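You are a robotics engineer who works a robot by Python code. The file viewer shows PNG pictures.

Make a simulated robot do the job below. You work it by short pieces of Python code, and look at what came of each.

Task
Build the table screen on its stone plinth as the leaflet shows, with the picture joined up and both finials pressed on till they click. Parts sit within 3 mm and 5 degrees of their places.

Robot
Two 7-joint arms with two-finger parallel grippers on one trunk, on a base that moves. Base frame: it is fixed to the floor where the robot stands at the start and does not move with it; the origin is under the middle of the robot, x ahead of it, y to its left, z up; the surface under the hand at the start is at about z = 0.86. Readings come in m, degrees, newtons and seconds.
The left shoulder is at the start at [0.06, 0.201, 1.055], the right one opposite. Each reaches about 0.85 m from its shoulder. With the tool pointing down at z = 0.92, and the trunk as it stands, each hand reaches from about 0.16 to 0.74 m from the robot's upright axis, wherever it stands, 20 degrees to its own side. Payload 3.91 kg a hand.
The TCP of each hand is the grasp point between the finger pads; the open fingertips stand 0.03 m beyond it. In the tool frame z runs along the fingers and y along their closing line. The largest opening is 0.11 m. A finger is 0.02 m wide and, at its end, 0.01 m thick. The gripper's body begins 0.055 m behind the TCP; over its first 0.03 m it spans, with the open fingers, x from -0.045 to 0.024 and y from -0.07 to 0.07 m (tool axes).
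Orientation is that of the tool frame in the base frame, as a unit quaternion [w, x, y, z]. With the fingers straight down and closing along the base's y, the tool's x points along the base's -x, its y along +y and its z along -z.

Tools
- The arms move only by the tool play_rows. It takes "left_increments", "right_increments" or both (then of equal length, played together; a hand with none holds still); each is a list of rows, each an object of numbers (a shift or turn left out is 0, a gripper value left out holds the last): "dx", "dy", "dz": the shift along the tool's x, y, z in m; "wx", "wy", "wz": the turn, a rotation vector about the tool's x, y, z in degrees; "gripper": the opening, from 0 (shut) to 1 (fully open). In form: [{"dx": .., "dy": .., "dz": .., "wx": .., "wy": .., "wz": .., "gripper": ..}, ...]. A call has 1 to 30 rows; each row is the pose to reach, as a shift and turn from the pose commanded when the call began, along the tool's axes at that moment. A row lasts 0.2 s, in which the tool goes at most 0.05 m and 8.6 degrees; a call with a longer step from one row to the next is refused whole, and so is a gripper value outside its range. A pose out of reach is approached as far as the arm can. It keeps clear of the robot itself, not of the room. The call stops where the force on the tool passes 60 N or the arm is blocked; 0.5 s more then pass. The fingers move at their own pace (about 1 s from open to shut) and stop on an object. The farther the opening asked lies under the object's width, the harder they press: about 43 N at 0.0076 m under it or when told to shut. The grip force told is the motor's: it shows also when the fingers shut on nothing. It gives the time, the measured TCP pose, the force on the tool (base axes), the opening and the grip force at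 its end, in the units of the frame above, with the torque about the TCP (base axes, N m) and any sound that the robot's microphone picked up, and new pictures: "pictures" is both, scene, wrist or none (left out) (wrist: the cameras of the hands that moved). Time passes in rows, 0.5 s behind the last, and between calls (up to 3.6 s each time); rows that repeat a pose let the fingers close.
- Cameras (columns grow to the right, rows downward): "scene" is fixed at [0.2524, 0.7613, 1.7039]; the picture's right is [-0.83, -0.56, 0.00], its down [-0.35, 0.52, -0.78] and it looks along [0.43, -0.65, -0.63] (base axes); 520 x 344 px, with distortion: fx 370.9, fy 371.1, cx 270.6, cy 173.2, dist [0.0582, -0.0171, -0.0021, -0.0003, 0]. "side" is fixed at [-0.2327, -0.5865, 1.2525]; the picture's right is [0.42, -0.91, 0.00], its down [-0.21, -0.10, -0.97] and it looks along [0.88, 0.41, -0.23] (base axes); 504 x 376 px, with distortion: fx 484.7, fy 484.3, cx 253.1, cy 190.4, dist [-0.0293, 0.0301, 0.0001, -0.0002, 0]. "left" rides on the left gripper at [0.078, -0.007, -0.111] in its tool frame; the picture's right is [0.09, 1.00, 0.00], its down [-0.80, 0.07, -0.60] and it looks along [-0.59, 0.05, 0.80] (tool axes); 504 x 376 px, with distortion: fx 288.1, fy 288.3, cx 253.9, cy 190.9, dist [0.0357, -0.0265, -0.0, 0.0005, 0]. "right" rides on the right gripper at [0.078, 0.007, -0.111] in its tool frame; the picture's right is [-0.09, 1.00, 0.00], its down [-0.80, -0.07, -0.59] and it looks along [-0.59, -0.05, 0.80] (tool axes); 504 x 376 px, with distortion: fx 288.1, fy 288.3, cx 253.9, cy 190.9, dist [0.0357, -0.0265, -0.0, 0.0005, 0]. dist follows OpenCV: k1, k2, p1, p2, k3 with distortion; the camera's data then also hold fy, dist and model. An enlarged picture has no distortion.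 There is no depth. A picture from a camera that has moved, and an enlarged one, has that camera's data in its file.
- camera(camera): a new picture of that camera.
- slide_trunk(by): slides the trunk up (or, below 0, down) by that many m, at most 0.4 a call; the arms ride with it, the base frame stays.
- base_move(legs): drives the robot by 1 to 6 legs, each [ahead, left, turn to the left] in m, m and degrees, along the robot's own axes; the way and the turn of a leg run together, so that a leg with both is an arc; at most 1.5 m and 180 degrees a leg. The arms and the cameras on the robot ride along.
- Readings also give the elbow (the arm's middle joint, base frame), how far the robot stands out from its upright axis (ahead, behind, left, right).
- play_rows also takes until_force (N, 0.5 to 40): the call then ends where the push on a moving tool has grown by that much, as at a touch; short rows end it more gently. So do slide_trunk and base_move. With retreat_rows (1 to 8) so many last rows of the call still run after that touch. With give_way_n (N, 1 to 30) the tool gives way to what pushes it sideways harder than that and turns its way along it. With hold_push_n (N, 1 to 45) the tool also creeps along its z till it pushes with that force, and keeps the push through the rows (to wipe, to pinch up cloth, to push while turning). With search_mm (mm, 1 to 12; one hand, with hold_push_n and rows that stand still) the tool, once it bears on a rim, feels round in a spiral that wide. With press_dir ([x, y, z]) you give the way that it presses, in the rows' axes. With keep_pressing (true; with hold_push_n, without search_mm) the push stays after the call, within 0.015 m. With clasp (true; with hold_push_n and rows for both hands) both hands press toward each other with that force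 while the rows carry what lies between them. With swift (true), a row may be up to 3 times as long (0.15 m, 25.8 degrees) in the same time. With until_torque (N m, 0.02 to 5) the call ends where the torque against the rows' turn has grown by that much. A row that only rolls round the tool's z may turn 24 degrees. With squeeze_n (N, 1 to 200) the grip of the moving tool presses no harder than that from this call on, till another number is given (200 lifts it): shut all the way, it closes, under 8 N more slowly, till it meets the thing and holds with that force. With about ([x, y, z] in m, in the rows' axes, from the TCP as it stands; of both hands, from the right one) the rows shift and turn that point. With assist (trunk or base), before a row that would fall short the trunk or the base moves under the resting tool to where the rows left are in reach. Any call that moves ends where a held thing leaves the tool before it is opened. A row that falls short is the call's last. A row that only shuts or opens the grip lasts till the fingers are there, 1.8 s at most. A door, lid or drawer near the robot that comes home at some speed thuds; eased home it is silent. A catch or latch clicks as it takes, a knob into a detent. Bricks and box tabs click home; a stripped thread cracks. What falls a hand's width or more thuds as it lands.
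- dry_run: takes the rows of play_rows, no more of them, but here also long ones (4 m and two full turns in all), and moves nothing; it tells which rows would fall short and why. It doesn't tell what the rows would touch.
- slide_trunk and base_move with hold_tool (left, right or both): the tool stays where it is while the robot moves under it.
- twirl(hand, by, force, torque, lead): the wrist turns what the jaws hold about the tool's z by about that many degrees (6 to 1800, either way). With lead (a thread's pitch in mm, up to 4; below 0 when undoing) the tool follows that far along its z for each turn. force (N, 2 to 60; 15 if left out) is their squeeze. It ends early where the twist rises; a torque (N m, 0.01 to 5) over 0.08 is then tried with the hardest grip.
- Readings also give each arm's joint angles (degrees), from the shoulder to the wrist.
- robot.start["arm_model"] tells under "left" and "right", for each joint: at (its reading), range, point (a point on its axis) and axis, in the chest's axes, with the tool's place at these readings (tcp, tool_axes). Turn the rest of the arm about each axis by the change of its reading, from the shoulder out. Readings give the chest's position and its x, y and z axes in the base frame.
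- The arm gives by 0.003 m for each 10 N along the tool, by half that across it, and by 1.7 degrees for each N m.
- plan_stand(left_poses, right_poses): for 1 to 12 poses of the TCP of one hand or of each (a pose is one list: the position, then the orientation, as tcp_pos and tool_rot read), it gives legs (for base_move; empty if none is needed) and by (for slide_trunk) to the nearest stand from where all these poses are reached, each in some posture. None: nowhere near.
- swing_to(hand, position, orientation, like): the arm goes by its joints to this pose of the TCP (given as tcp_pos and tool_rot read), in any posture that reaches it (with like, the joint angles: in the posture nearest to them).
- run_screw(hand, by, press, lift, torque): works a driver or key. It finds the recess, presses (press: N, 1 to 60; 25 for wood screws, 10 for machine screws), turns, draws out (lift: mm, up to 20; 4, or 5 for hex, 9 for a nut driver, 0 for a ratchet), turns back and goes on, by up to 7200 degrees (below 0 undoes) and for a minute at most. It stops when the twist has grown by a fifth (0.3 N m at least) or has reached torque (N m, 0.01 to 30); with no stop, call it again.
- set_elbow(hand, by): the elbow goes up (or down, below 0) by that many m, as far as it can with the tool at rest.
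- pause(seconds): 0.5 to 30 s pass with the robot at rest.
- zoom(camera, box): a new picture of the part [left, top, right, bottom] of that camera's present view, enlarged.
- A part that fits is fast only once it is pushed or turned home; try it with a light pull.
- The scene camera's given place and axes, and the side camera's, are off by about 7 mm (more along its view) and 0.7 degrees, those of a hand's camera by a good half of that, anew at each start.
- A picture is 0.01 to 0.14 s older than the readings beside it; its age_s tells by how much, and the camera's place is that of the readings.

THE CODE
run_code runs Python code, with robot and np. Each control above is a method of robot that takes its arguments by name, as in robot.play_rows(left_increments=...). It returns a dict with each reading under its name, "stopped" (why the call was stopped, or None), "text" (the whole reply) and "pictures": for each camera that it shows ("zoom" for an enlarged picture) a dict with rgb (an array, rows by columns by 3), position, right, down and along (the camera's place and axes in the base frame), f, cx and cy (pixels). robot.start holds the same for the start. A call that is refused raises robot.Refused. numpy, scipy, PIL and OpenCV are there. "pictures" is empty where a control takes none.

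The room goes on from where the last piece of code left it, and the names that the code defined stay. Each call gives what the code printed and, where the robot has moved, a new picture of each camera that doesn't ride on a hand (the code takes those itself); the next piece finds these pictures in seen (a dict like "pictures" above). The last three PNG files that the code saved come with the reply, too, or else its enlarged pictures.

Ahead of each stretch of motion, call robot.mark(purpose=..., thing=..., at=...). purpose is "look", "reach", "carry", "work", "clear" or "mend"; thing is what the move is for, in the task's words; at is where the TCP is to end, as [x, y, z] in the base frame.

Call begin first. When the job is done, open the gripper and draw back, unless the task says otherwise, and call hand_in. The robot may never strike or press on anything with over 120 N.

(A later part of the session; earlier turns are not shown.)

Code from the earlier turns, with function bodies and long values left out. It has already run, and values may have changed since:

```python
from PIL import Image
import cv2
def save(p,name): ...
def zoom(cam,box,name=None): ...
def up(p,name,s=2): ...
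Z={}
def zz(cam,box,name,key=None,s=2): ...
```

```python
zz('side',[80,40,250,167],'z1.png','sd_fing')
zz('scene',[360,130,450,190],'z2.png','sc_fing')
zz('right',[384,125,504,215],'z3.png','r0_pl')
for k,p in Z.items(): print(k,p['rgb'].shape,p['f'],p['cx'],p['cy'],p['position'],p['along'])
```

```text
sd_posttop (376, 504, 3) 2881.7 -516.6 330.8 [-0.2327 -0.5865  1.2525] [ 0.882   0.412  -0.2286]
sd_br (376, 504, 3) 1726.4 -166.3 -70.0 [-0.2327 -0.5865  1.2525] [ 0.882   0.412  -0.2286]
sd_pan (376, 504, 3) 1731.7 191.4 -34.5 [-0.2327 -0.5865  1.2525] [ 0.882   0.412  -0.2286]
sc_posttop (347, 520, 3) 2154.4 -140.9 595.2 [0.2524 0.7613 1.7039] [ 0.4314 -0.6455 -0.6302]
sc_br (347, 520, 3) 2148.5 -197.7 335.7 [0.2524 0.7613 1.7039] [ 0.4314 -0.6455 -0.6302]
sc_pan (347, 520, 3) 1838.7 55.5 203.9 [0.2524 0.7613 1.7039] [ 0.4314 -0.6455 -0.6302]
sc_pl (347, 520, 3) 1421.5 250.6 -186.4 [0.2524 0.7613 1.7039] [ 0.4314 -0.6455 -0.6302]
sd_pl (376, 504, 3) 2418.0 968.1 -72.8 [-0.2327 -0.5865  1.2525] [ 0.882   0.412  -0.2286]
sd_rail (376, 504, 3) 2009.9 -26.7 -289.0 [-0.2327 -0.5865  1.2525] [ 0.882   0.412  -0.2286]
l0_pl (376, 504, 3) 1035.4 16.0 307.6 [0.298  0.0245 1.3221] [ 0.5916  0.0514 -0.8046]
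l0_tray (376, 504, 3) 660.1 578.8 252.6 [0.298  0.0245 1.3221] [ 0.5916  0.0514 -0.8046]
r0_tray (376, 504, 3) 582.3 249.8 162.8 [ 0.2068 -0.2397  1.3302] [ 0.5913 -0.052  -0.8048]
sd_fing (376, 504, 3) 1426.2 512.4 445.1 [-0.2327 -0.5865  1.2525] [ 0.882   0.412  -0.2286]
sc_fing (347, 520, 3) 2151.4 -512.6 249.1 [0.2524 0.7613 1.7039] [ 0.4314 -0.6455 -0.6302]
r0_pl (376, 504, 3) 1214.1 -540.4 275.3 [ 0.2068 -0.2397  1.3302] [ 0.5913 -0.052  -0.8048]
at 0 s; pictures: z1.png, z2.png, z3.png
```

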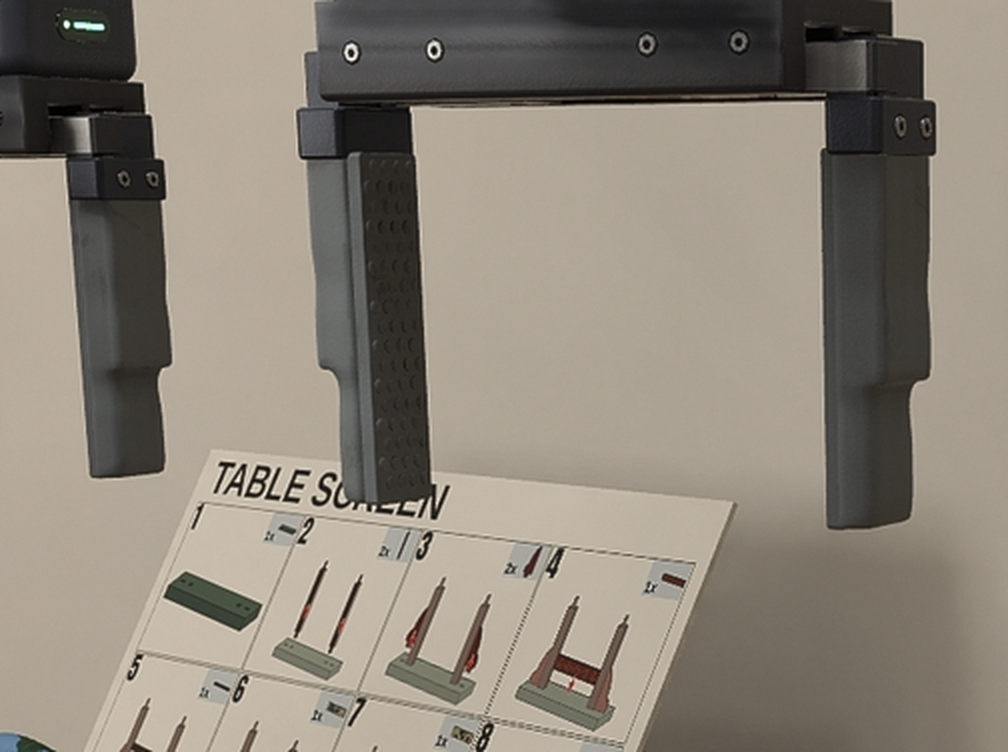

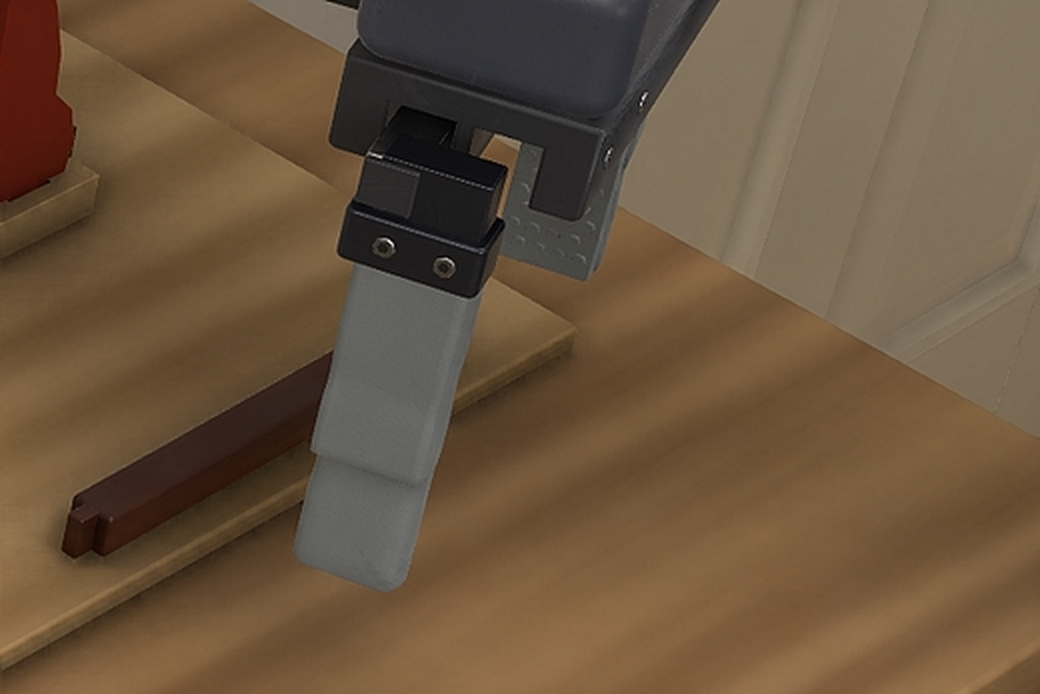

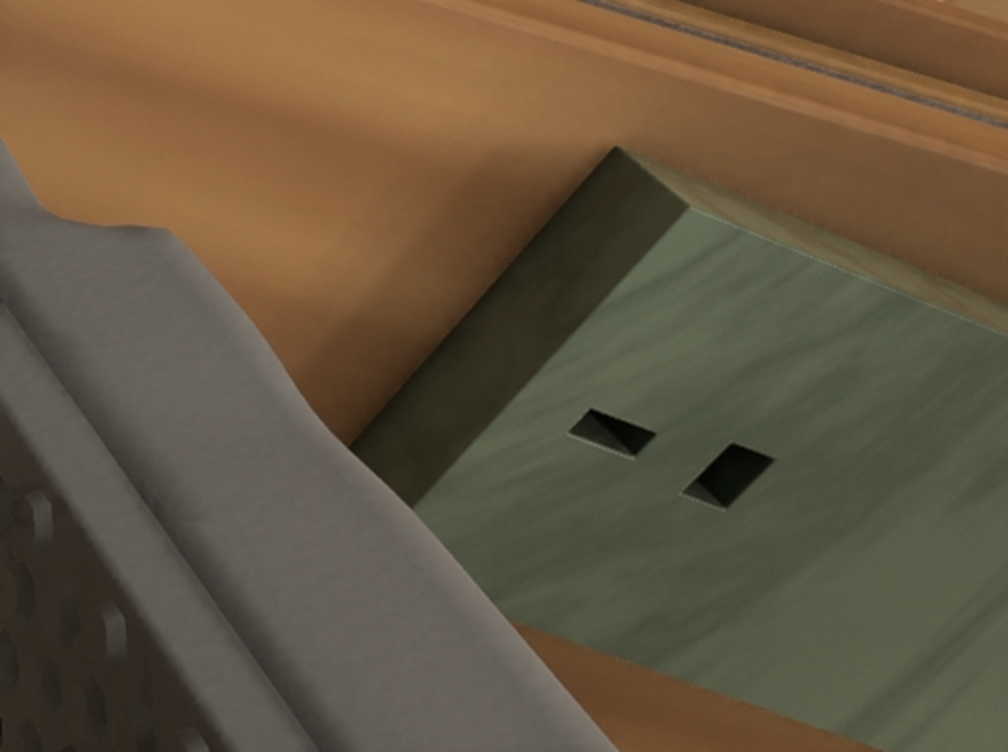

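```python
from scipy.spatial.transform import Rotation as Rot
from scipy.optimize import least_squares
np.set_printoptions(precision=4,suppress=True,linewidth=160)
def q2R(q): return Rot.from_quat([q[1],q[2],q[3],q[0]]).as_matrix()
def R2q(R):
    q=Rot.from_matrix(R).as_quat(); return [q[3],q[0],q[1],q[2]]
CAMOF={}
for k in Z: CAMOF[k]={'sd':'side','sc':'scene','l0':'left','r0':'right'}[k[:2]]
corr={c:np.zeros(6) for c in ['scene','side','left','right']}
def camRT(k,cr=None):
    cr=cr or corr
    p=Z[k]; R=np.stack([p['right'],p['down'],p['along']],1)
    U,_,Vt=np.linalg.svd(R); R=U@Vt
    c=cr[CAMOF[k]]
    return R@Rot.from_rotvec(c[3:]).as_matrix(), np.array(p['position'])+R@c[:3]
def proj(k,X,cr=None):
    R,t=camRT(k,cr); p=Z[k]
    Y=(np.atleast_2d(X)-t)@R
    uv=np.stack([p['f']*Y[:,0]/Y[:,2]+p['cx'],p['f']*Y[:,1]/Y[:,2]+p['cy']],1)
    return np.squeeze(uv*2+0.5)
def ray(k,U,cr=None):
    R,t=camRT(k,cr); p=Z[k]
    u=(np.array(U,float)-0.5)/2
    d=R@np.array([(u[0]-p['cx'])/p['f'],(u[1]-p['cy'])/p['f'],1]); return t,d/np.linalg.norm(d)
def tri(o,cr=None,res=False):
    A=np.zeros((3,3));b=np.zeros(3);L=[]
    for k,U in o.items():
        t,d=ray(k,U,cr); M=np.eye(3)-np.outer(d,d); A+=M;b+=M@t;L.append((M,t))
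    X=np.linalg.solve(A,b)
    if res: return X,[round(1000*np.linalg.norm(M@(X-t)),2) for M,t in L]
    return X
def onz(k,U,z):
    t,d=ray(k,U); return t+d*(z-t[2])/d[2]
OBS={
'pl_tBR':{'sc_pl':(806,45),'sd_pl':(792,408),'l0_pl':(117,447)},
'pl_tFR':{'sc_pl':(966,216),'sd_pl':(351,516),'l0_pl':(350,120),'r0_pl':(690,207)},
'pl_tBL':{'sc_pl':(52,404),'sd_pl':(245,93)},
'pl_bFR':{'sc_pl':(960,263),'l0_pl':(337,72),'r0_pl':(616,146)},
'pl_bBR':{'sd_pl':(798,527),'l0_pl':(111,394)},
'mR_BL':{'sc_pl':(729,186),'sd_pl':(483,372),'l0_pl':(436,437),'r0_pl':(724,510)},
'mR_BR':{'sc_pl':(756,173),'sd_pl':(503,386),'l0_pl':(394,415),'r0_pl':(681,494)},
'mR_FR':{'sc_pl':(779,198),'sd_pl':(440,402),'l0_pl':(430,371),'r0_pl':(734,443)},
'mR_FL':{'sc_pl':(752,212),'sd_pl':(419,387),'l0_pl':(471,394),'r0_pl':(775,460)},
'sR_BL':{'sc_pl':(801,160),'sd_pl':(521,411),'l0_pl':(345,373),'r0_pl':(635,457)},
'sR_BR':{'sc_pl':(842,140),'sd_pl':(555,434),'l0_pl':(279,338),'r0_pl':(567,433)},
'sR_FR':{'sc_pl':(852,152),'sd_pl':(526,441),'l0_pl':(296,316),'r0_pl':(590,408)},
'sR_FL':{'sc_pl':(811,172),'sd_pl':(492,418),'l0_pl':(361,351),'r0_pl':(657,433)},
'mL_BL':{'sc_pl':(246,422),'sd_pl':(159,168)},
'mL_BR':{'sc_pl':(280,407),'sd_pl':(176,179)},
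'tray_FL':{'l0_tray':(957,403),'r0_tray':(952,358)},
'tray_FR':{'sd_rail':(913,648),'sc_fing':(577,329)},
'postA_tip':{'sd_posttop':(305,71),'sc_posttop':(443,171)},
'postB_tip':{'sd_posttop':(742,118),'sc_posttop':(628,103)},
'postA_FL':{'sd_posttop':(202,224),'sc_posttop':(428,271)},
'postA_FR':{'sd_posttop':(330,239),'sc_posttop':(487,249)},
'postB_FL':{'sd_posttop':(628,281),'sc_posttop':(611,202)},
'postB_FR':{'sd_posttop':(773,299),'sc_posttop':(668,180)},
'fin1_tip':{'sd_pan':(186,256),'sc_pan':(452,502),'l0_tray':(815,605)},
'ap_tFL':{'sd_pan':(81,272),'sc_pan':(520,561),'l0_tray':(847,546)},
'ap_tFR':{'sd_pan':(528,431),'sc_pan':(918,354),'l0_tray':(359,381),'r0_tray':(531,409)},
'ap_bFR':{'sd_pan':(528,551),'sc_pan':(906,430),'l0_tray':(404,333),'r0_tray':(531,366)},
'ap_bFL':{'sd_pan':(84,378),'sc_pan':(517,640),'l0_tray':(861,495)},
'p3_tFL':{'sd_pan':(239,180),'sc_pan':(395,424)},
'p3_tFR':{'sd_pan':(688,321),'sc_pan':(790,233)},
'p3_seal':{'sd_pan':(296,249),'sc_pan':(453,438),'l0_tray':(743,630)},
'p1_tFL':{'sd_pan':(410,142),'sc_pan':(255,326)},
'p2_tFL':{'sd_pan':(562,76),'sc_pan':(129,208)},
'p2_tFR':{'sd_br':(290,119),'sc_pan':(513,41)},
'hb1_tFL':{'sd_br':(115,386),'sc_br':(446,487),'l0_tray':(262,470),'r0_tray':(416,478)},
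'hb1_tFR':{'sd_br':(269,436),'sc_br':(560,431),'l0_tray':(119,424),'r0_tray':(316,459)},
'hb2_tFL':{'sd_br':(357,471),'sc_br':(620,401),'r0_tray':(265,448)},
'hb2_tFR':{'sd_br':(529,528),'sc_br':(727,349),'r0_tray':(161,430)},
'tr_holeL':{'sd_pan':(708,362),'sc_br':(181,523)},
}
for n,o in OBS.items(): print(n,*tri(o,res=True))
S0=robot.start
def toolpt(r,h,v): return np.array(r[h+'_tcp_pos'])+q2R(r[h+'_tool_rot'])@np.array(v)
for h in ('left','right'):
  for sx in (-1,1):
    for sy in (-1,1):
        X=toolpt(S0,h,[sx*.01,sy*.055,.03])
        print(h,sx,sy,proj('sd_fing',X),proj('sc_fing',X),proj('l0_tray' if h=='left' else 'r0_tray',X),proj('l0_pl',X))
```

```text
pl_tBR [0.5706 0.0693 0.8873] [np.float64(2.7), np.float64(4.96), np.float64(5.25)]
pl_tFR [0.4809 0.1095 0.8853] [np.float64(3.11), np.float64(5.61), np.float64(4.66), np.float64(5.15)]
pl_tBL [0.7074 0.3582 0.8903] [np.float64(3.61), np.float64(3.61)]
pl_bFR [0.4814 0.1094 0.8528] [np.float64(3.35), np.float64(4.36), np.float64(2.07)]
pl_bBR [0.5655 0.0655 0.8649] [np.float64(3.26), np.float64(3.26)]
mR_BL [0.5611 0.1449 0.8851] [np.float64(2.35), np.float64(6.47), np.float64(4.88), np.float64(5.98)]
mR_BR [0.5557 0.1338 0.885 ] [np.float64(2.61), np.float64(6.57), np.float64(4.62), np.float64(6.06)]
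mR_FR [0.5424 0.1401 0.8853] [np.float64(2.52), np.float64(5.95), np.float64(4.45), np.float64(5.61)]
mR_FL [0.5478 0.1511 0.8852] [np.float64(2.31), np.float64(6.08), np.float64(4.5), np.float64(5.8)]
sR_BL [0.5446 0.1196 0.8852] [np.float64(2.55), np.float64(6.25), np.float64(4.41), np.float64(5.75)]
sR_BR [0.5364 0.1025 0.8853] [np.float64(2.74), np.float64(6.22), np.float64(4.23), np.float64(5.8)]
sR_FR [0.5304 0.1055 0.8852] [np.float64(2.83), np.float64(6.25), np.float64(4.36), np.float64(5.79)]
sR_FL [0.5386 0.1224 0.8851] [np.float64(2.7), np.float64(6.3), np.float64(4.55), np.float64(5.75)]
mL_BL [0.6471 0.3281 0.8905] [np.float64(2.64), np.float64(2.64)]
mL_BR [0.6413 0.3168 0.8905] [np.float64(2.79), np.float64(2.79)]
tray_FL [ 0.6033 -0.0352  0.8456] [np.float64(1.29), np.float64(1.29)]
tray_FR [ 0.4439 -0.4643  0.8643] [np.float64(2.05), np.float64(2.05)]
postA_tip [ 0.7467 -0.3771  1.1213] [np.float64(5.75), np.float64(5.75)]
postB_tip [ 0.7198 -0.453   1.121 ] [np.float64(5.68), np.float64(5.68)]
postA_FL [ 0.7415 -0.3621  1.0951] [np.float64(5.38), np.float64(5.38)]
postA_FR [ 0.733  -0.3857  1.0952] [np.float64(5.55), np.float64(5.55)]
postB_FL [ 0.715  -0.4377  1.0945] [np.float64(5.42), np.float64(5.42)]
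postB_FR [ 0.7063 -0.4617  1.0947] [np.float64(5.36), np.float64(5.36)]
fin1_tip [ 0.6801 -0.0887  0.8988] [np.float64(5.47), np.float64(2.55), np.float64(4.79)]
ap_tFL [ 0.6442 -0.0719  0.9022] [np.float64(5.21), np.float64(3.07), np.float64(5.11)]
ap_tFR [ 0.58   -0.2513  0.9   ] [np.float64(7.47), np.float64(5.11), np.float64(2.8), np.float64(7.47)]
ap_bFR [ 0.5797 -0.2509  0.8654] [np.float64(7.24), np.float64(4.73), np.float64(3.75), np.float64(6.73)]
ap_bFL [ 0.6432 -0.0723  0.8679] [np.float64(5.52), np.float64(3.26), np.float64(4.85)]
p3_tFL [ 0.709  -0.0933  0.9186] [np.float64(3.35), np.float64(3.35)]
p3_tFR [ 0.6463 -0.269   0.9173] [np.float64(3.69), np.float64(3.69)]
p3_seal [ 0.6966 -0.1194  0.8996] [np.float64(6.18), np.float64(3.67), np.float64(5.07)]
p1_tFL [ 0.7813 -0.1198  0.9139] [np.float64(4.59), np.float64(4.59)]
p2_tFL [ 0.8517 -0.1459  0.9217] [np.float64(5.1), np.float64(5.1)]
p2_tFR [ 0.7897 -0.3219  0.9206] [np.float64(5.25), np.float64(5.25)]
hb1_tFL [ 0.6414 -0.3169  0.8797] [np.float64(8.53), np.float64(5.25), np.float64(3.75), np.float64(8.11)]
hb1_tFR [ 0.6229 -0.3666  0.8801] [np.float64(8.87), np.float64(6.24), np.float64(3.78), np.float64(9.06)]
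hb2_tFL [ 0.6141 -0.3932  0.8803] [np.float64(7.05), np.float64(5.82), np.float64(8.91)]
hb2_tFR [ 0.5961 -0.4425  0.8808] [np.float64(7.14), np.float64(6.83), np.float64(9.57)]
tr_holeL [ 0.7097 -0.2524  0.8804] [np.float64(4.54), np.float64(4.54)]
left -1 -1 [136.3323 487.2318] [541.7526 248.3531] [701.7365 366.8975] [-683.329   397.9813]
left -1 1 [-154.5153  472.8515] [357.5138 527.8206] [1572.418   431.7274] [682.3785 499.6703]
left 1 -1 [ 84.9951 493.1387] [637.7881 279.7663] [681.1612 216.6439] [-715.6024  162.3009]
left 1 1 [-209.2702  478.1234] [459.9587 564.9369] [1618.2665  291.7646] [754.2943 280.1316]
right -1 -1 [864.2391 540.8005] [1301.7419 -216.9549] [116.3847 254.4257] [-7559.9692 -1858.3735]
right -1 1 [432.2173 517.2176] [1200.1324  -12.3117] [881.9143 196.738 ] [-4717.849  -1543.0959]
right 1 -1 [817.5653 550.1647] [1391.5088 -193.8047] [ 74.394  131.0065] [-8684.7445 -2669.4027]
right 1 1 [376.6963 525.2339] [1295.6886   14.4386] [898.2361  64.0101] [-5358.6055 -2254.9309]
at 0 s; pictures: none, as the robot has not moved
```

```python
READ={k:S0 for k in Z}
FING=[('sd_fing','right',1,1,(366,503)),('sd_fing','right',-1,1,(430,497)),('sd_fing','right',1,-1,(828,528)),('sd_fing','left',1,-1,(90,477)),
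('sc_fing','left',1,-1,(587,281)),
('r0_tray','right',1,-1,(60,137)),('r0_tray','right',-1,-1,(98,255)),('r0_tray','right',1,1,(897,71)),('r0_tray','right',-1,1,(880,198)),
('l0_tray','left',1,-1,(690,219)),('l0_tray','left',-1,-1,(711,362)),('l0_pl','left',1,1,(790,283)),('l0_pl','left',-1,1,(718,494))]
LEVEL=[[n for n in OBS if n[:2] in('mR','sR','mL') or n[:4]=='pl_t'],['postA_tip','postB_tip'],['postA_FL','postA_FR','postB_FL','postB_FR'],['ap_tFL','ap_tFR'],['ap_bFL','ap_bFR','tray_FL','tray_FR'],['p3_tFL','p3_tFR'],['p2_tFL','p2_tFR'],['hb1_tFL','hb1_tFR','hb2_tFL','hb2_tFR'],['pl_bFR','pl_bBR']]
P={}
def BA(verbose=True):
    global corr,fg
    names=[n for n in OBS if len(OBS[n])>1]
    cams=list(corr)
    x0=np.concatenate([corr[c] for c in cams]+[np.zeros(3)]+[tri(OBS[n]) for n in names])
    nc=len(cams)*6
    def unpack(x):
        return {c:x[6*i:6*i+6] for i,c in enumerate(cams)},x[nc:nc+3],{n:x[nc+3+3*i:nc+6+3*i] for i,n in enumerate(names)}
    def f(x,detail=False):
        cr,fg,X=unpack(x); r=[];D=[]
        RT={k:camRT(k,cr) for k in Z}
        def e(k,Xp,U):
            R,t=RT[k];p=Z[k];Y=(Xp-t)@R;u=(np.array(U)-.5)/2
            return np.array([Y[0]-(u[0]-p['cx'])/p['f']*Y[2],Y[1]-(u[1]-p['cy'])/p['f']*Y[2]])
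        for n in names:
            for k,U in OBS[n].items():
                d=e(k,X[n],U); r+=list(d/0.0004); D.append((n,k,d*1000))
        for k,h,sx,sy,U in FING:
            rd=READ[k]; Xp=toolpt(rd,h,[sx*(.01+fg[0]),sy*(rd[h+'_finger_gap']/2+fg[1]),.03+fg[2]])
            d=e(k,Xp,U); r+=list(d/(0.0004 if CAMOF[k]==h else 0.001)); D.append((h+str((sx,sy)),k,d*1000))
        for g in LEVEL:
            zs=np.array([X[n][2] for n in g if n in X]); r+=list((zs-zs.mean())/0.0003)
        for c in cams:
            s=1 if c in('scene','side') else .55
            r+=list(cr[c][:3]/(np.array([.005,.005,.008])*s))+list(cr[c][3:]/np.radians(.5*s))
        r+=list(fg/0.0007)
        return D if detail else np.array(r)
    s=least_squares(f,x0,loss='soft_l1',f_scale=2,x_scale=0.001)
    corr,fg,X=unpack(s.x); P.update(X)
    if verbose:
        for c in cams: print(c,corr[c][:3]*1000,np.degrees(corr[c][3:]))
        print('fg',fg*1000,'cost',s.cost)
        for n,k,d in f(s.x,True):
            if np.abs(d).max()>0.8: print('  res',n,k,d)
BA()
for n in P: print(n,P[n])
```

```text
scene [ 2.075  -0.4091 -1.7384] [0.0947 0.4093 0.2527]
side [-0.0795 -0.4759  0.4267] [-0.4832 -0.0492  0.304 ]
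left [-0.8551  0.5557 -0.097 ] [ 0.1395 -0.3779  0.1743]
right [-0.1275 -0.9156  0.1165] [-0.1397  0.4956 -0.3018]
fg [-0.4087  0.961   0.01  ] cost 56.059521069072424
  res tray_FL l0_tray [-1.0502 -0.0531]
  res tray_FL r0_tray [1.0943 0.195 ]
  res ap_bFR r0_tray [-0.4229 -1.0585]
  res hb1_tFR sd_br [-0.018   0.9038]
  res right(1, 1) sd_fing [1.8076 0.6346]
  res right(1, -1) sd_fing [-0.9862  0.2056]
pl_tBR [0.565  0.0644 0.8867]
pl_tFR [0.4758 0.1069 0.8868]
pl_tBL [0.7017 0.352  0.8867]
pl_bFR [0.4753 0.1069 0.8599]
pl_bBR [0.5648 0.0638 0.8597]
mR_BL [0.5553 0.1419 0.8868]
mR_BR [0.5499 0.1309 0.8868]
mR_FR [0.5368 0.1372 0.8869]
mR_FL [0.5422 0.1481 0.8868]
sR_BL [0.539  0.1167 0.8869]
sR_BR [0.5308 0.0997 0.8869]
sR_FR [0.5248 0.1028 0.8868]
sR_FL [0.533  0.1196 0.8868]
mL_BL [0.6412 0.322  0.8869]
mL_BR [0.6353 0.3107 0.8869]
tray_FL [ 0.5873 -0.0375  0.867 ]
tray_FR [ 0.4301 -0.4667  0.8669]
postA_tip [ 0.7344 -0.3818  1.1191]
postB_tip [ 0.7067 -0.4569  1.1192]
postA_FL [ 0.7292 -0.3669  1.0931]
postA_FR [ 0.7205 -0.3903  1.0932]
postB_FL [ 0.7019 -0.4417  1.093 ]
postB_FR [ 0.6929 -0.4654  1.0931]
fin1_tip [ 0.6727 -0.0936  0.8985]
ap_tFL [ 0.6371 -0.0767  0.9021]
ap_tFR [ 0.5727 -0.2518  0.9024]
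ap_bFR [ 0.5726 -0.2515  0.8677]
ap_bFL [ 0.6362 -0.0772  0.8674]
p3_tFL [ 0.6988 -0.0995  0.9166]
p3_tFR [ 0.6343 -0.2741  0.9166]
p3_seal [ 0.6889 -0.1242  0.8994]
p1_tFL [ 0.7707 -0.126   0.9117]
p2_tFL [ 0.8407 -0.152   0.9193]
p2_tFR [ 0.7768 -0.3268  0.9193]
hb1_tFL [ 0.6331 -0.3167  0.8827]
hb1_tFR [ 0.6149 -0.3661  0.8828]
hb2_tFL [ 0.6051 -0.3921  0.8826]
hb2_tFR [ 0.5874 -0.441   0.8828]
tr_holeL [ 0.6977 -0.2576  0.8795]
at 0 s; pictures: none, as the robot has not moved
```

```python
def zz(cam,box,name,key,s=2):
    r=robot.zoom(camera=cam,box=[float(b) for b in box]); p=r['pictures']['zoom']
    if name: up(p,name,s)
    Z[key]=p; CAMOF[key]=cam; READ[key]=r; return p
zz('scene',[280,170,520,344],'z1.png','sc_base')
zz('side',[0,150,300,376],'z2.png','sd_base')
zz('side',[330,240,504,376],'z3.png','sd_corner')
print(READ['sc_base']['text'])
```

```text
2.01 times; it has an f, cx and cy of its own
at 0 s; pictures: z1.png, z2.png, z3.png
```

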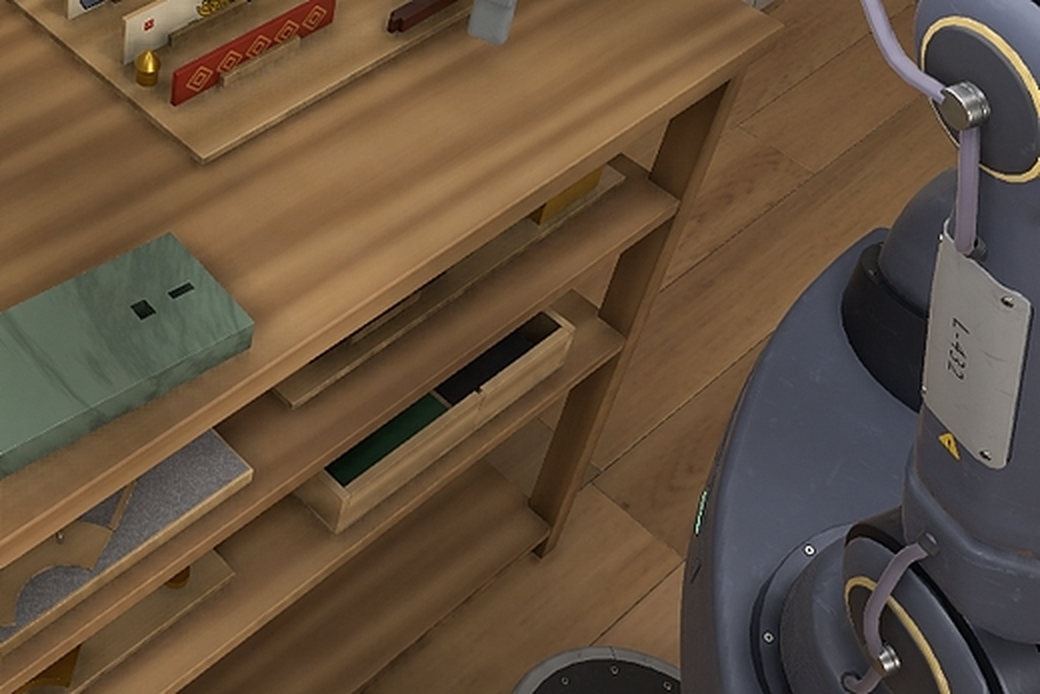

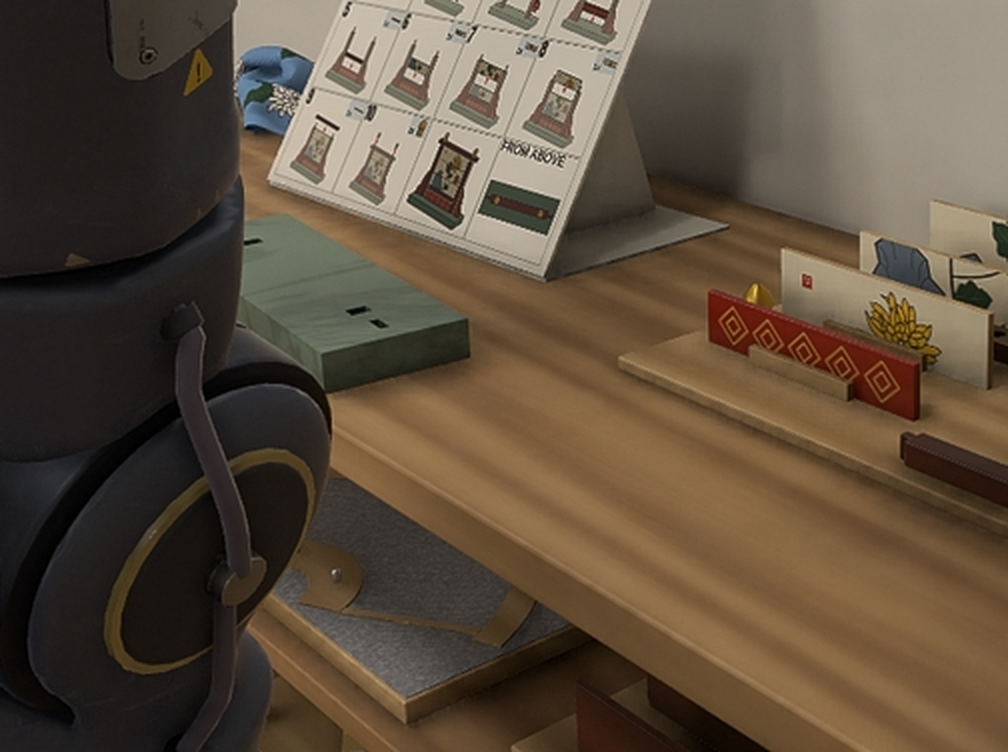

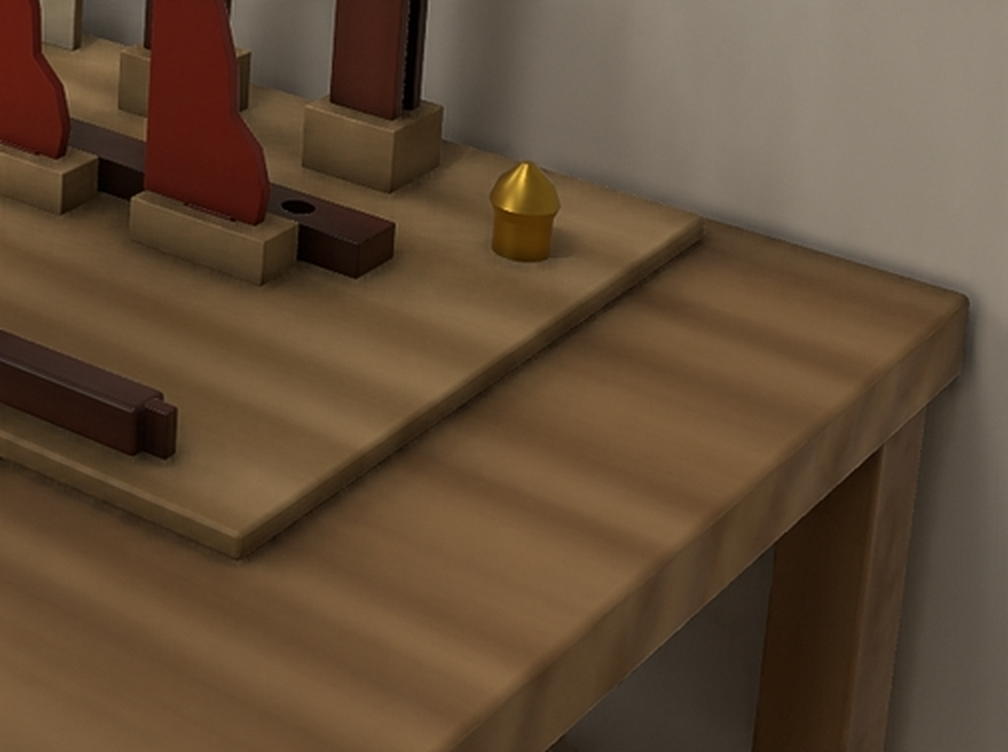

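```python
def frame(deg):
    a=np.radians(deg); return np.array([np.sin(a),np.cos(a),0]),np.array([np.cos(a),-np.sin(a),0])
EZ=np.array([0,0,1.])
uT,vT=frame(20.15)
def T(X): X=np.array(X); return np.array([X@uT,X@vT,X[2]])
def fromT(u,v,z): return u*uT+v*vT+z*EZ
for n in P: print(n,T(P[n]))
print('table FR',T(onz('sc_base',(779,26),.86)),'front',T(onz('sc_base',(0,545),.86)),T(onz('sd_base',(700,655),.86)))
print('table BR',T(onz('sd_corner',(968,297),.86)),T(onz('sc_br',(648,50),.86)))
print('leg foot',T(onz('sc_base',(543,559),0)))
for z in (0,.1,.2,.3,.4): print('round',z,onz('sc_base',(600,647),z),onz('sc_base',(515,692),z),onz('sc_base',(683,668),z))
print('fin2',T(onz('sd_br',(864,541),.8675)))
print('leaflet BR',T(onz('sd_base',(545,281),.86)),'BL',T(onz('sd_base',(268,184),.86)))
zz('scene',[380,300,470,344],'z1.png','sc_round')
zz('scene',[70,120,270,310],'z2.png','sc_leaf')
zz('right',[0,0,200,200],'z3.png','r0_wall')
```

```text
pl_tBR [0.255  0.5082 0.8867]
pl_tFR [0.2642 0.4098 0.8868]
pl_tBL [0.5722 0.5375 0.8867]
pl_bFR [0.2641 0.4094 0.8599]
pl_bBR [0.2545 0.5083 0.8597]
mR_BL [0.3245 0.4724 0.8868]
mR_BR [0.3123 0.4712 0.8868]
mR_FR [0.3137 0.4567 0.8869]
mR_FL [0.3258 0.458  0.8868]
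sR_BL [0.2953 0.4658 0.8869]
sR_BR [0.2765 0.464  0.8869]
sR_FR [0.2773 0.4573 0.8868]
sR_FL [0.2959 0.4591 0.8868]
mL_BL [0.5232 0.491  0.8869]
mL_BR [0.5105 0.4894 0.8869]
tray_FL [0.1671 0.5643 0.867 ]
tray_FR [-0.2899  0.5645  0.8669]
postA_tip [-0.1055  0.821   1.1191]
postB_tip [-0.1855  0.8208  1.1192]
postA_FL [-0.0933  0.811   1.0931]
postA_FR [-0.1182  0.8109  1.0932]
postB_FL [-0.1729  0.8111  1.093 ]
postB_FR [-0.1982  0.8108  1.0931]
fin1_tip [0.1438 0.6638 0.8985]
ap_tFL [0.1475 0.6245 0.9021]
ap_tFR [-0.0391  0.6244  0.9024]
ap_bFR [-0.0389  0.6242  0.8677]
ap_bFL [0.1467 0.6239 0.8674]
p3_tFL [0.1473 0.6904 0.9166]
p3_tFR [-0.0388  0.6899  0.9166]
p3_seal [0.1207 0.6895 0.8994]
p1_tFL [0.1472 0.7669 0.9117]
p2_tFL [0.1469 0.8417 0.9193]
p2_tFR [-0.0392  0.8419  0.9193]
hb1_tFL [-0.0792  0.7034  0.8827]
hb1_tFR [-0.1319  0.7034  0.8828]
hb2_tFL [-0.1597  0.7032  0.8826]
hb2_tFR [-0.2116  0.7034  0.8828]
tr_holeL [-0.0015  0.7437  0.8795]
table FR [-0.363   0.3887  0.86  ] front [0.498  0.3904 0.86  ] [-0.1308  0.3851  0.86  ]
table BR [-0.3744  0.8724  0.86  ] [-0.3667  0.8775  0.86  ]
leg foot [-0.3448  0.3949  0.    ]
round 0 [ 0.1588 -0.3836  0.    ] [ 0.2256 -0.2744  0.    ] [ 0.0694 -0.4114  0.    ]
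round 0.1 [ 0.1641 -0.3165  0.1   ] [ 0.227  -0.2136  0.1   ] [ 0.08   -0.3427  0.1   ]
round 0.2 [ 0.1695 -0.2493  0.2   ] [ 0.2284 -0.1529  0.2   ] [ 0.0906 -0.2739  0.2   ]
round 0.3 [ 0.1748 -0.1822  0.3   ] [ 0.2299 -0.0922  0.3   ] [ 0.1012 -0.2052  0.3   ]
round 0.4 [ 0.1802 -0.1151  0.4   ] [ 0.2313 -0.0315  0.4   ] [ 0.1118 -0.1364  0.4   ]
fin2 [-0.2601  0.7868  0.8675]
leaflet BR [0.3481 0.6312 0.86  ] BL [0.7644 0.6107 0.86  ]
at 0 s; pictures: z1.png, z2.png, z3.png
```

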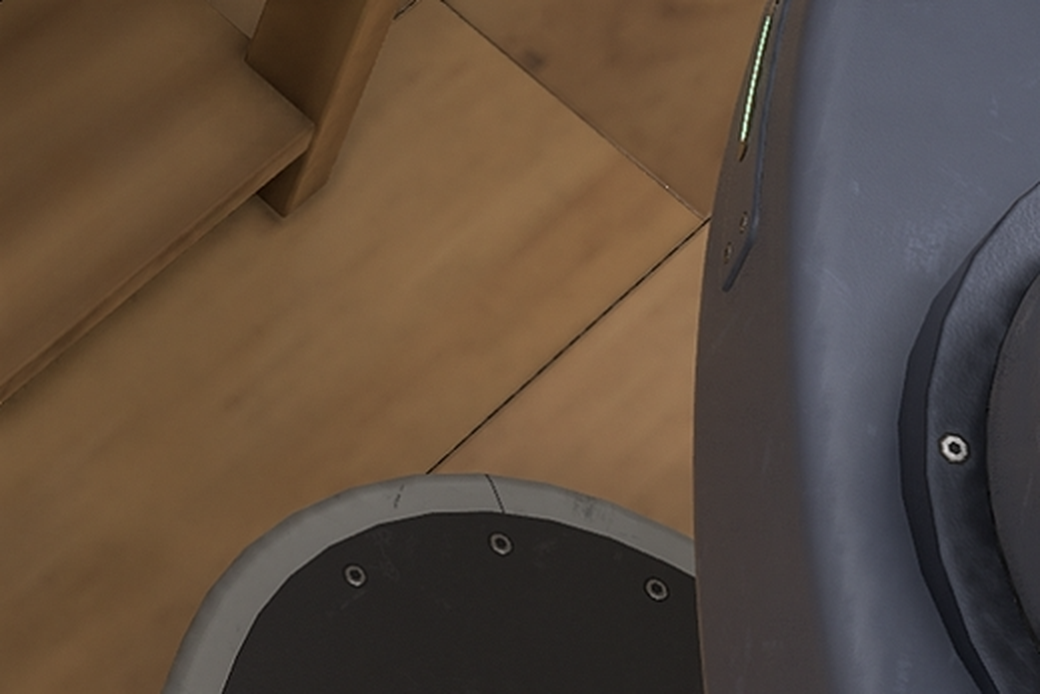

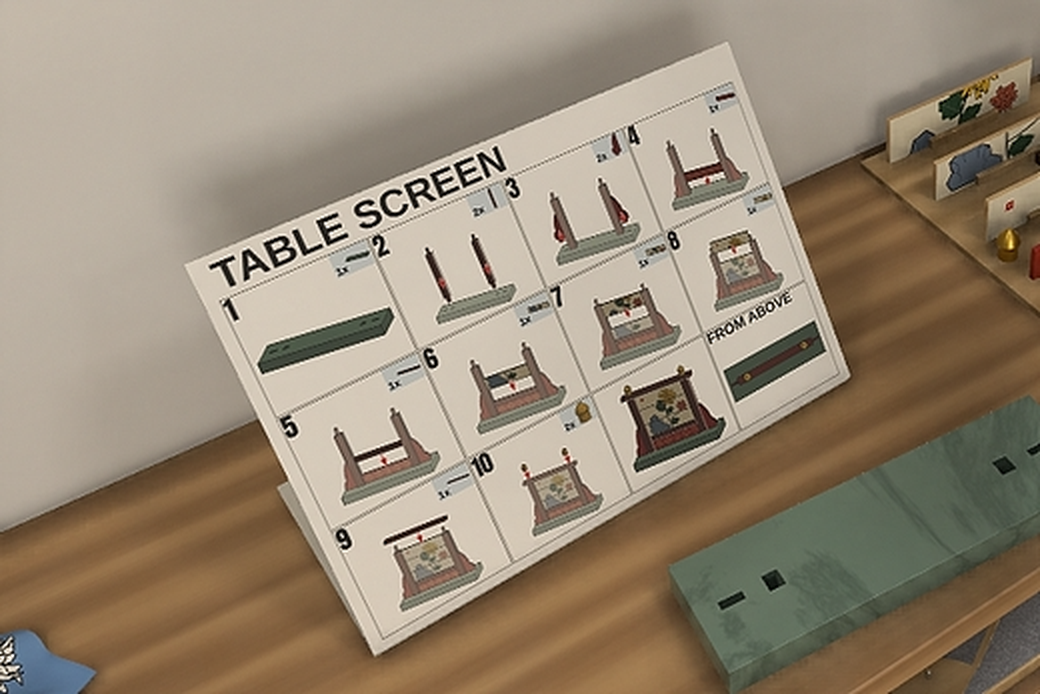

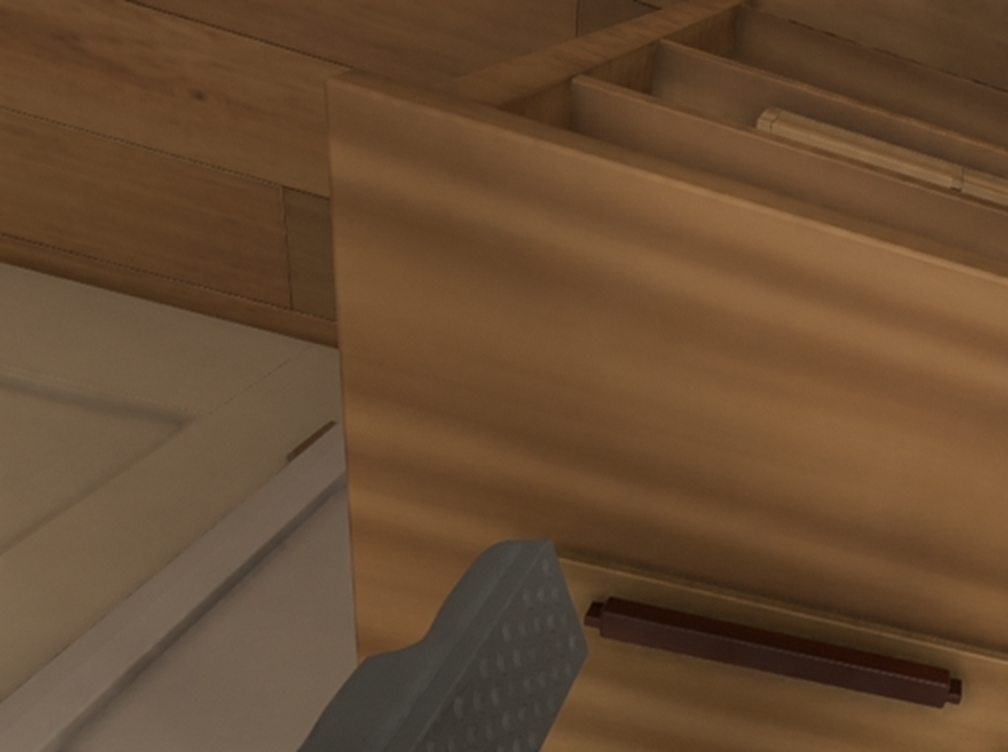

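```python
print('door',T(onz('r0_wall',(0,262),0.005)),T(onz('r0_wall',(335,348),0.005)))
zz('scene',[410,115,510,185],'z1.png','sc_door')
zz('scene',[350,0,500,100],'z2.png','sc_switch')
zz('side',[60,0,260,150],'z3.png','sd_grip')
```

```text
door [-1.1293  0.885   0.005 ] [-0.7649  0.8858  0.005 ]
at 0 s; pictures: z1.png, z2.png, z3.png
```

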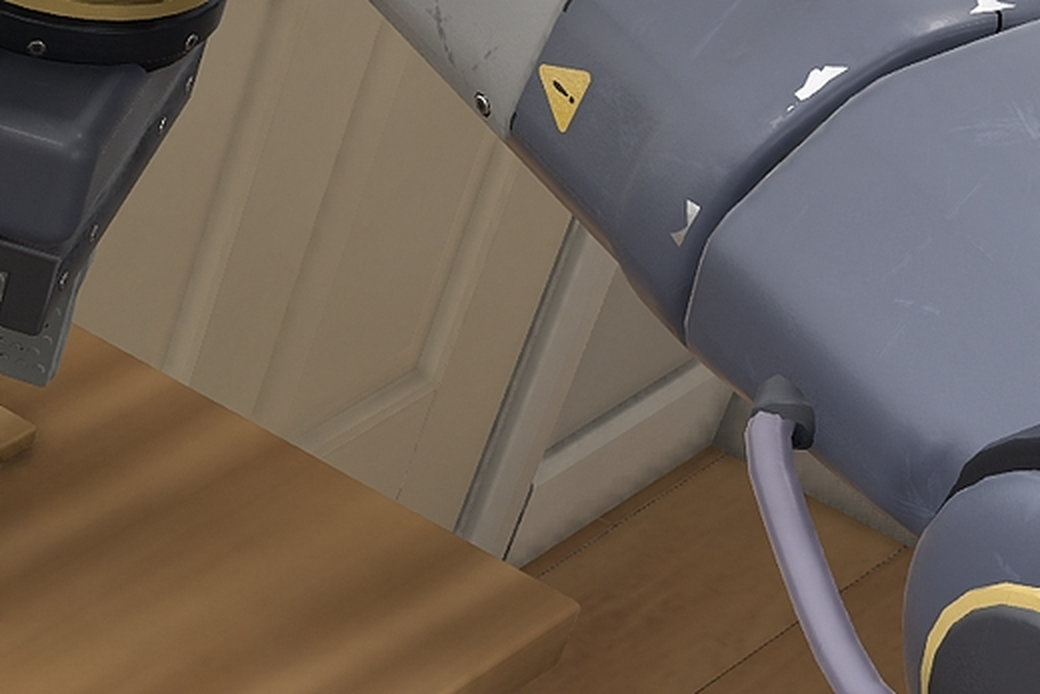

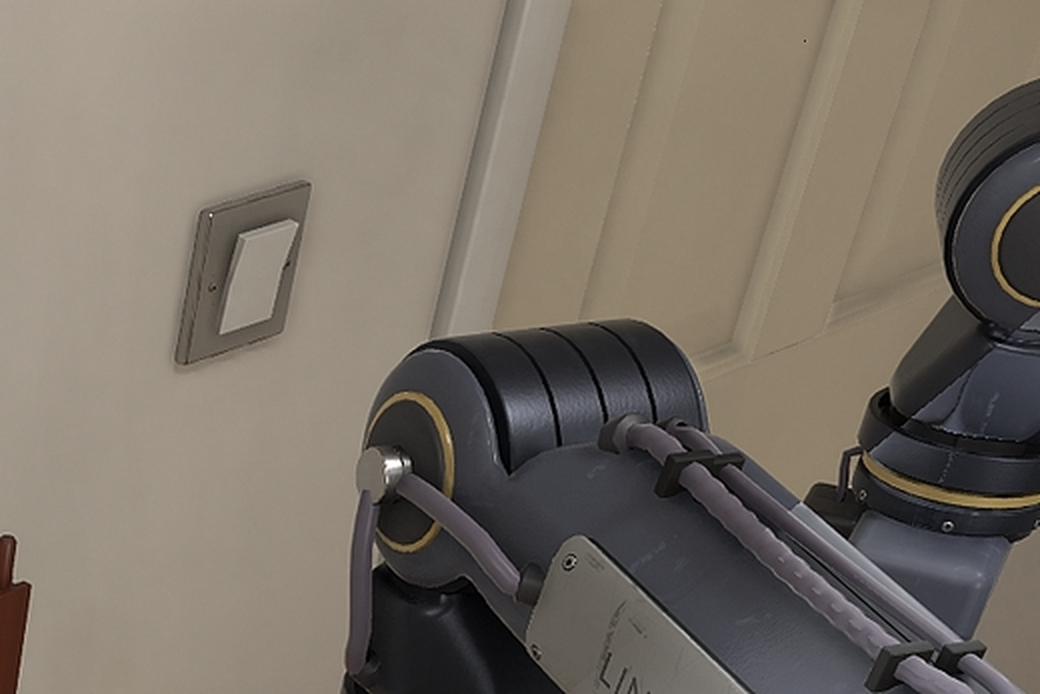

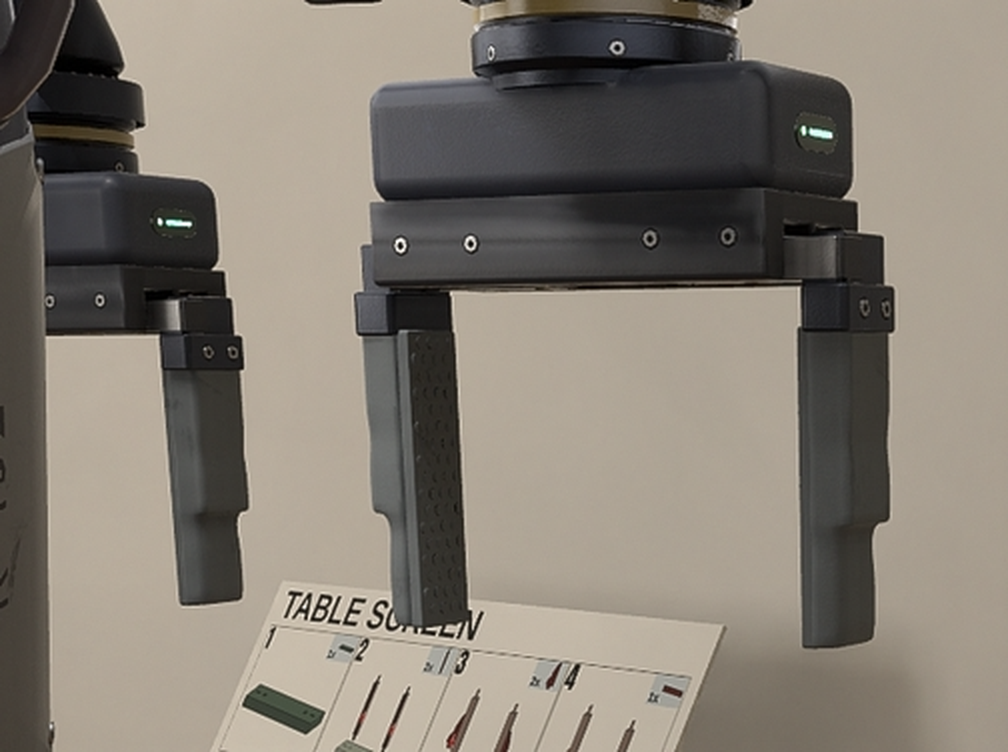

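```python
print('skirt',T(onz('sc_door',(523,567),0.0)),T(onz('sc_door',(710,447),0.0)), T(onz('sc_door',(912,541),0.0)))
def onplane(k,U,n,d):
    t,r=ray(k,U); return t+r*(d-t@n)/(r@n)
vs=T(onz('sc_door',(523,567),0.0))[1]
print('skirt top front',T(onplane('sc_door',(535,486),vT,vs)),T(onplane('sc_door',(700,380),vT,vs)))
zt=onplane('sc_door',(535,486),vT,vs)[2]
for dz in (0,.01,.02): print('skirt top back',T(onz('sc_door',(549,451),zt+dz)),T(onz('sc_door',(690,366),zt+dz)))
# gripper body in right tool frame
Rr=q2R(S0['right_tool_rot']);pr_=np.array(S0['right_tcp_pos'])
def intool(U,x=None,y=None):
    n=Rr[:,0] if x is not None else Rr[:,1]; d=n@pr_+(x if x is not None else y)
    return Rr.T@(onplane('sd_grip',U,n,d)-pr_)
for U in [(371,203),(373,285),(768,187),(770,278),(371,100),(770,75)]: print(U,intool(U,x=.0235))
for U in [(857,201),(851,90),(851,185)]: print(U,intool(U,y=-.06))
for U in [(472,50),(738,40),(468,5),(752,5)]: print(U,intool(U,x=0))
for U in [(801,640),(803,335),(803,283),(358,295),(358,333),(363,340),(371,508),(390,520),(394,620),(415,628)]: print(U,intool(U,x=.01))
```

```text
skirt [-1.5633  0.8573  0.    ] [-1.8115  0.8556  0.    ] [-1.823   0.7034  0.    ]
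skirt top front [-1.5273  0.8573  0.0915] [-1.7419  0.8573  0.0922]
skirt top back [-1.5733  0.8749  0.0915] [-1.7538  0.8719  0.0915]
skirt top back [-1.5586  0.8693  0.1015] [-1.738   0.8663  0.1015]
skirt top back [-1.5438  0.8637  0.1115] [-1.7221  0.8608  0.1115]
(371, 203) [ 0.0235  0.0528 -0.0745]
(373, 285) [ 0.0235  0.0536 -0.0553]
(768, 187) [ 0.0235 -0.0578 -0.0746]
(770, 278) [ 0.0235 -0.0579 -0.055 ]
(371, 100) [ 0.0235  0.051  -0.0981]
(770, 75) [ 0.0235 -0.0589 -0.0983]
(857, 201) [-0.0153 -0.06   -0.0739]
(851, 90) [-0.0129 -0.06   -0.0986]
(851, 185) [-0.0123 -0.06   -0.0773]
(472, 50) [-0.      0.038  -0.1113]
(738, 40) [-0.     -0.0373 -0.1095]
(468, 5) [-0.      0.0385 -0.1217]
(752, 5) [-0.     -0.0412 -0.1169]
(801, 640) [ 0.01   -0.0567  0.0279]
(803, 335) [ 0.01   -0.0587 -0.0427]
(803, 283) [ 0.01   -0.0589 -0.0543]
(358, 295) [ 0.01    0.0692 -0.0535]
(358, 333) [ 0.01    0.0699 -0.0442]
(363, 340) [ 0.01    0.0685 -0.0425]
(371, 508) [ 0.01    0.0691 -0.0005]
(390, 520) [0.01   0.0632 0.0024]
(394, 620) [0.01   0.0638 0.028 ]
(415, 628) [0.01   0.0572 0.0298]
at 0 s; pictures: none, as the robot has not moved
```

```python
c=onz('r0_wall',(334,424),0.0); print('casing foot',T(c), T(onplane('r0_wall',(289,460),vT,c@vT)))
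print('wall junction',T(onplane('r0_wall',(345,483),uT,c@uT)),T(onplane('r0_wall',(22,750),uT,c@uT)))
zz('right',[20,55,104,118],'z1.png','r0_casing')
zz('side',[420,262,504,325],'z2.png','sd_c2')
p=zz('scene',[250,30,410,150],None,'sc_wall')
g=p['rgb'].astype(float).mean(2); h=cv2.GaussianBlur(g,(0,0),2)-cv2.GaussianBlur(g,(0,0),15)
p2=zz('side',[230,60,504,280],None,'sd_wall')
g=p2['rgb'].astype(float).mean(2); h2=cv2.GaussianBlur(g,(0,0),2)-cv2.GaussianBlur(g,(0,0),15)
Image.fromarray(np.clip(128+30*np.hstack([h,h2[:347]]),0,255).astype(np.uint8)).save('z3.png')
```

```text
casing foot [-0.7742  0.9891  0.    ] [-0.7752  0.9891  0.113 ]
wall junction [-0.7742  1.081  -0.0193] [-0.7742  1.05    0.5907]
at 0 s; pictures: z1.png, z2.png, z3.png
```

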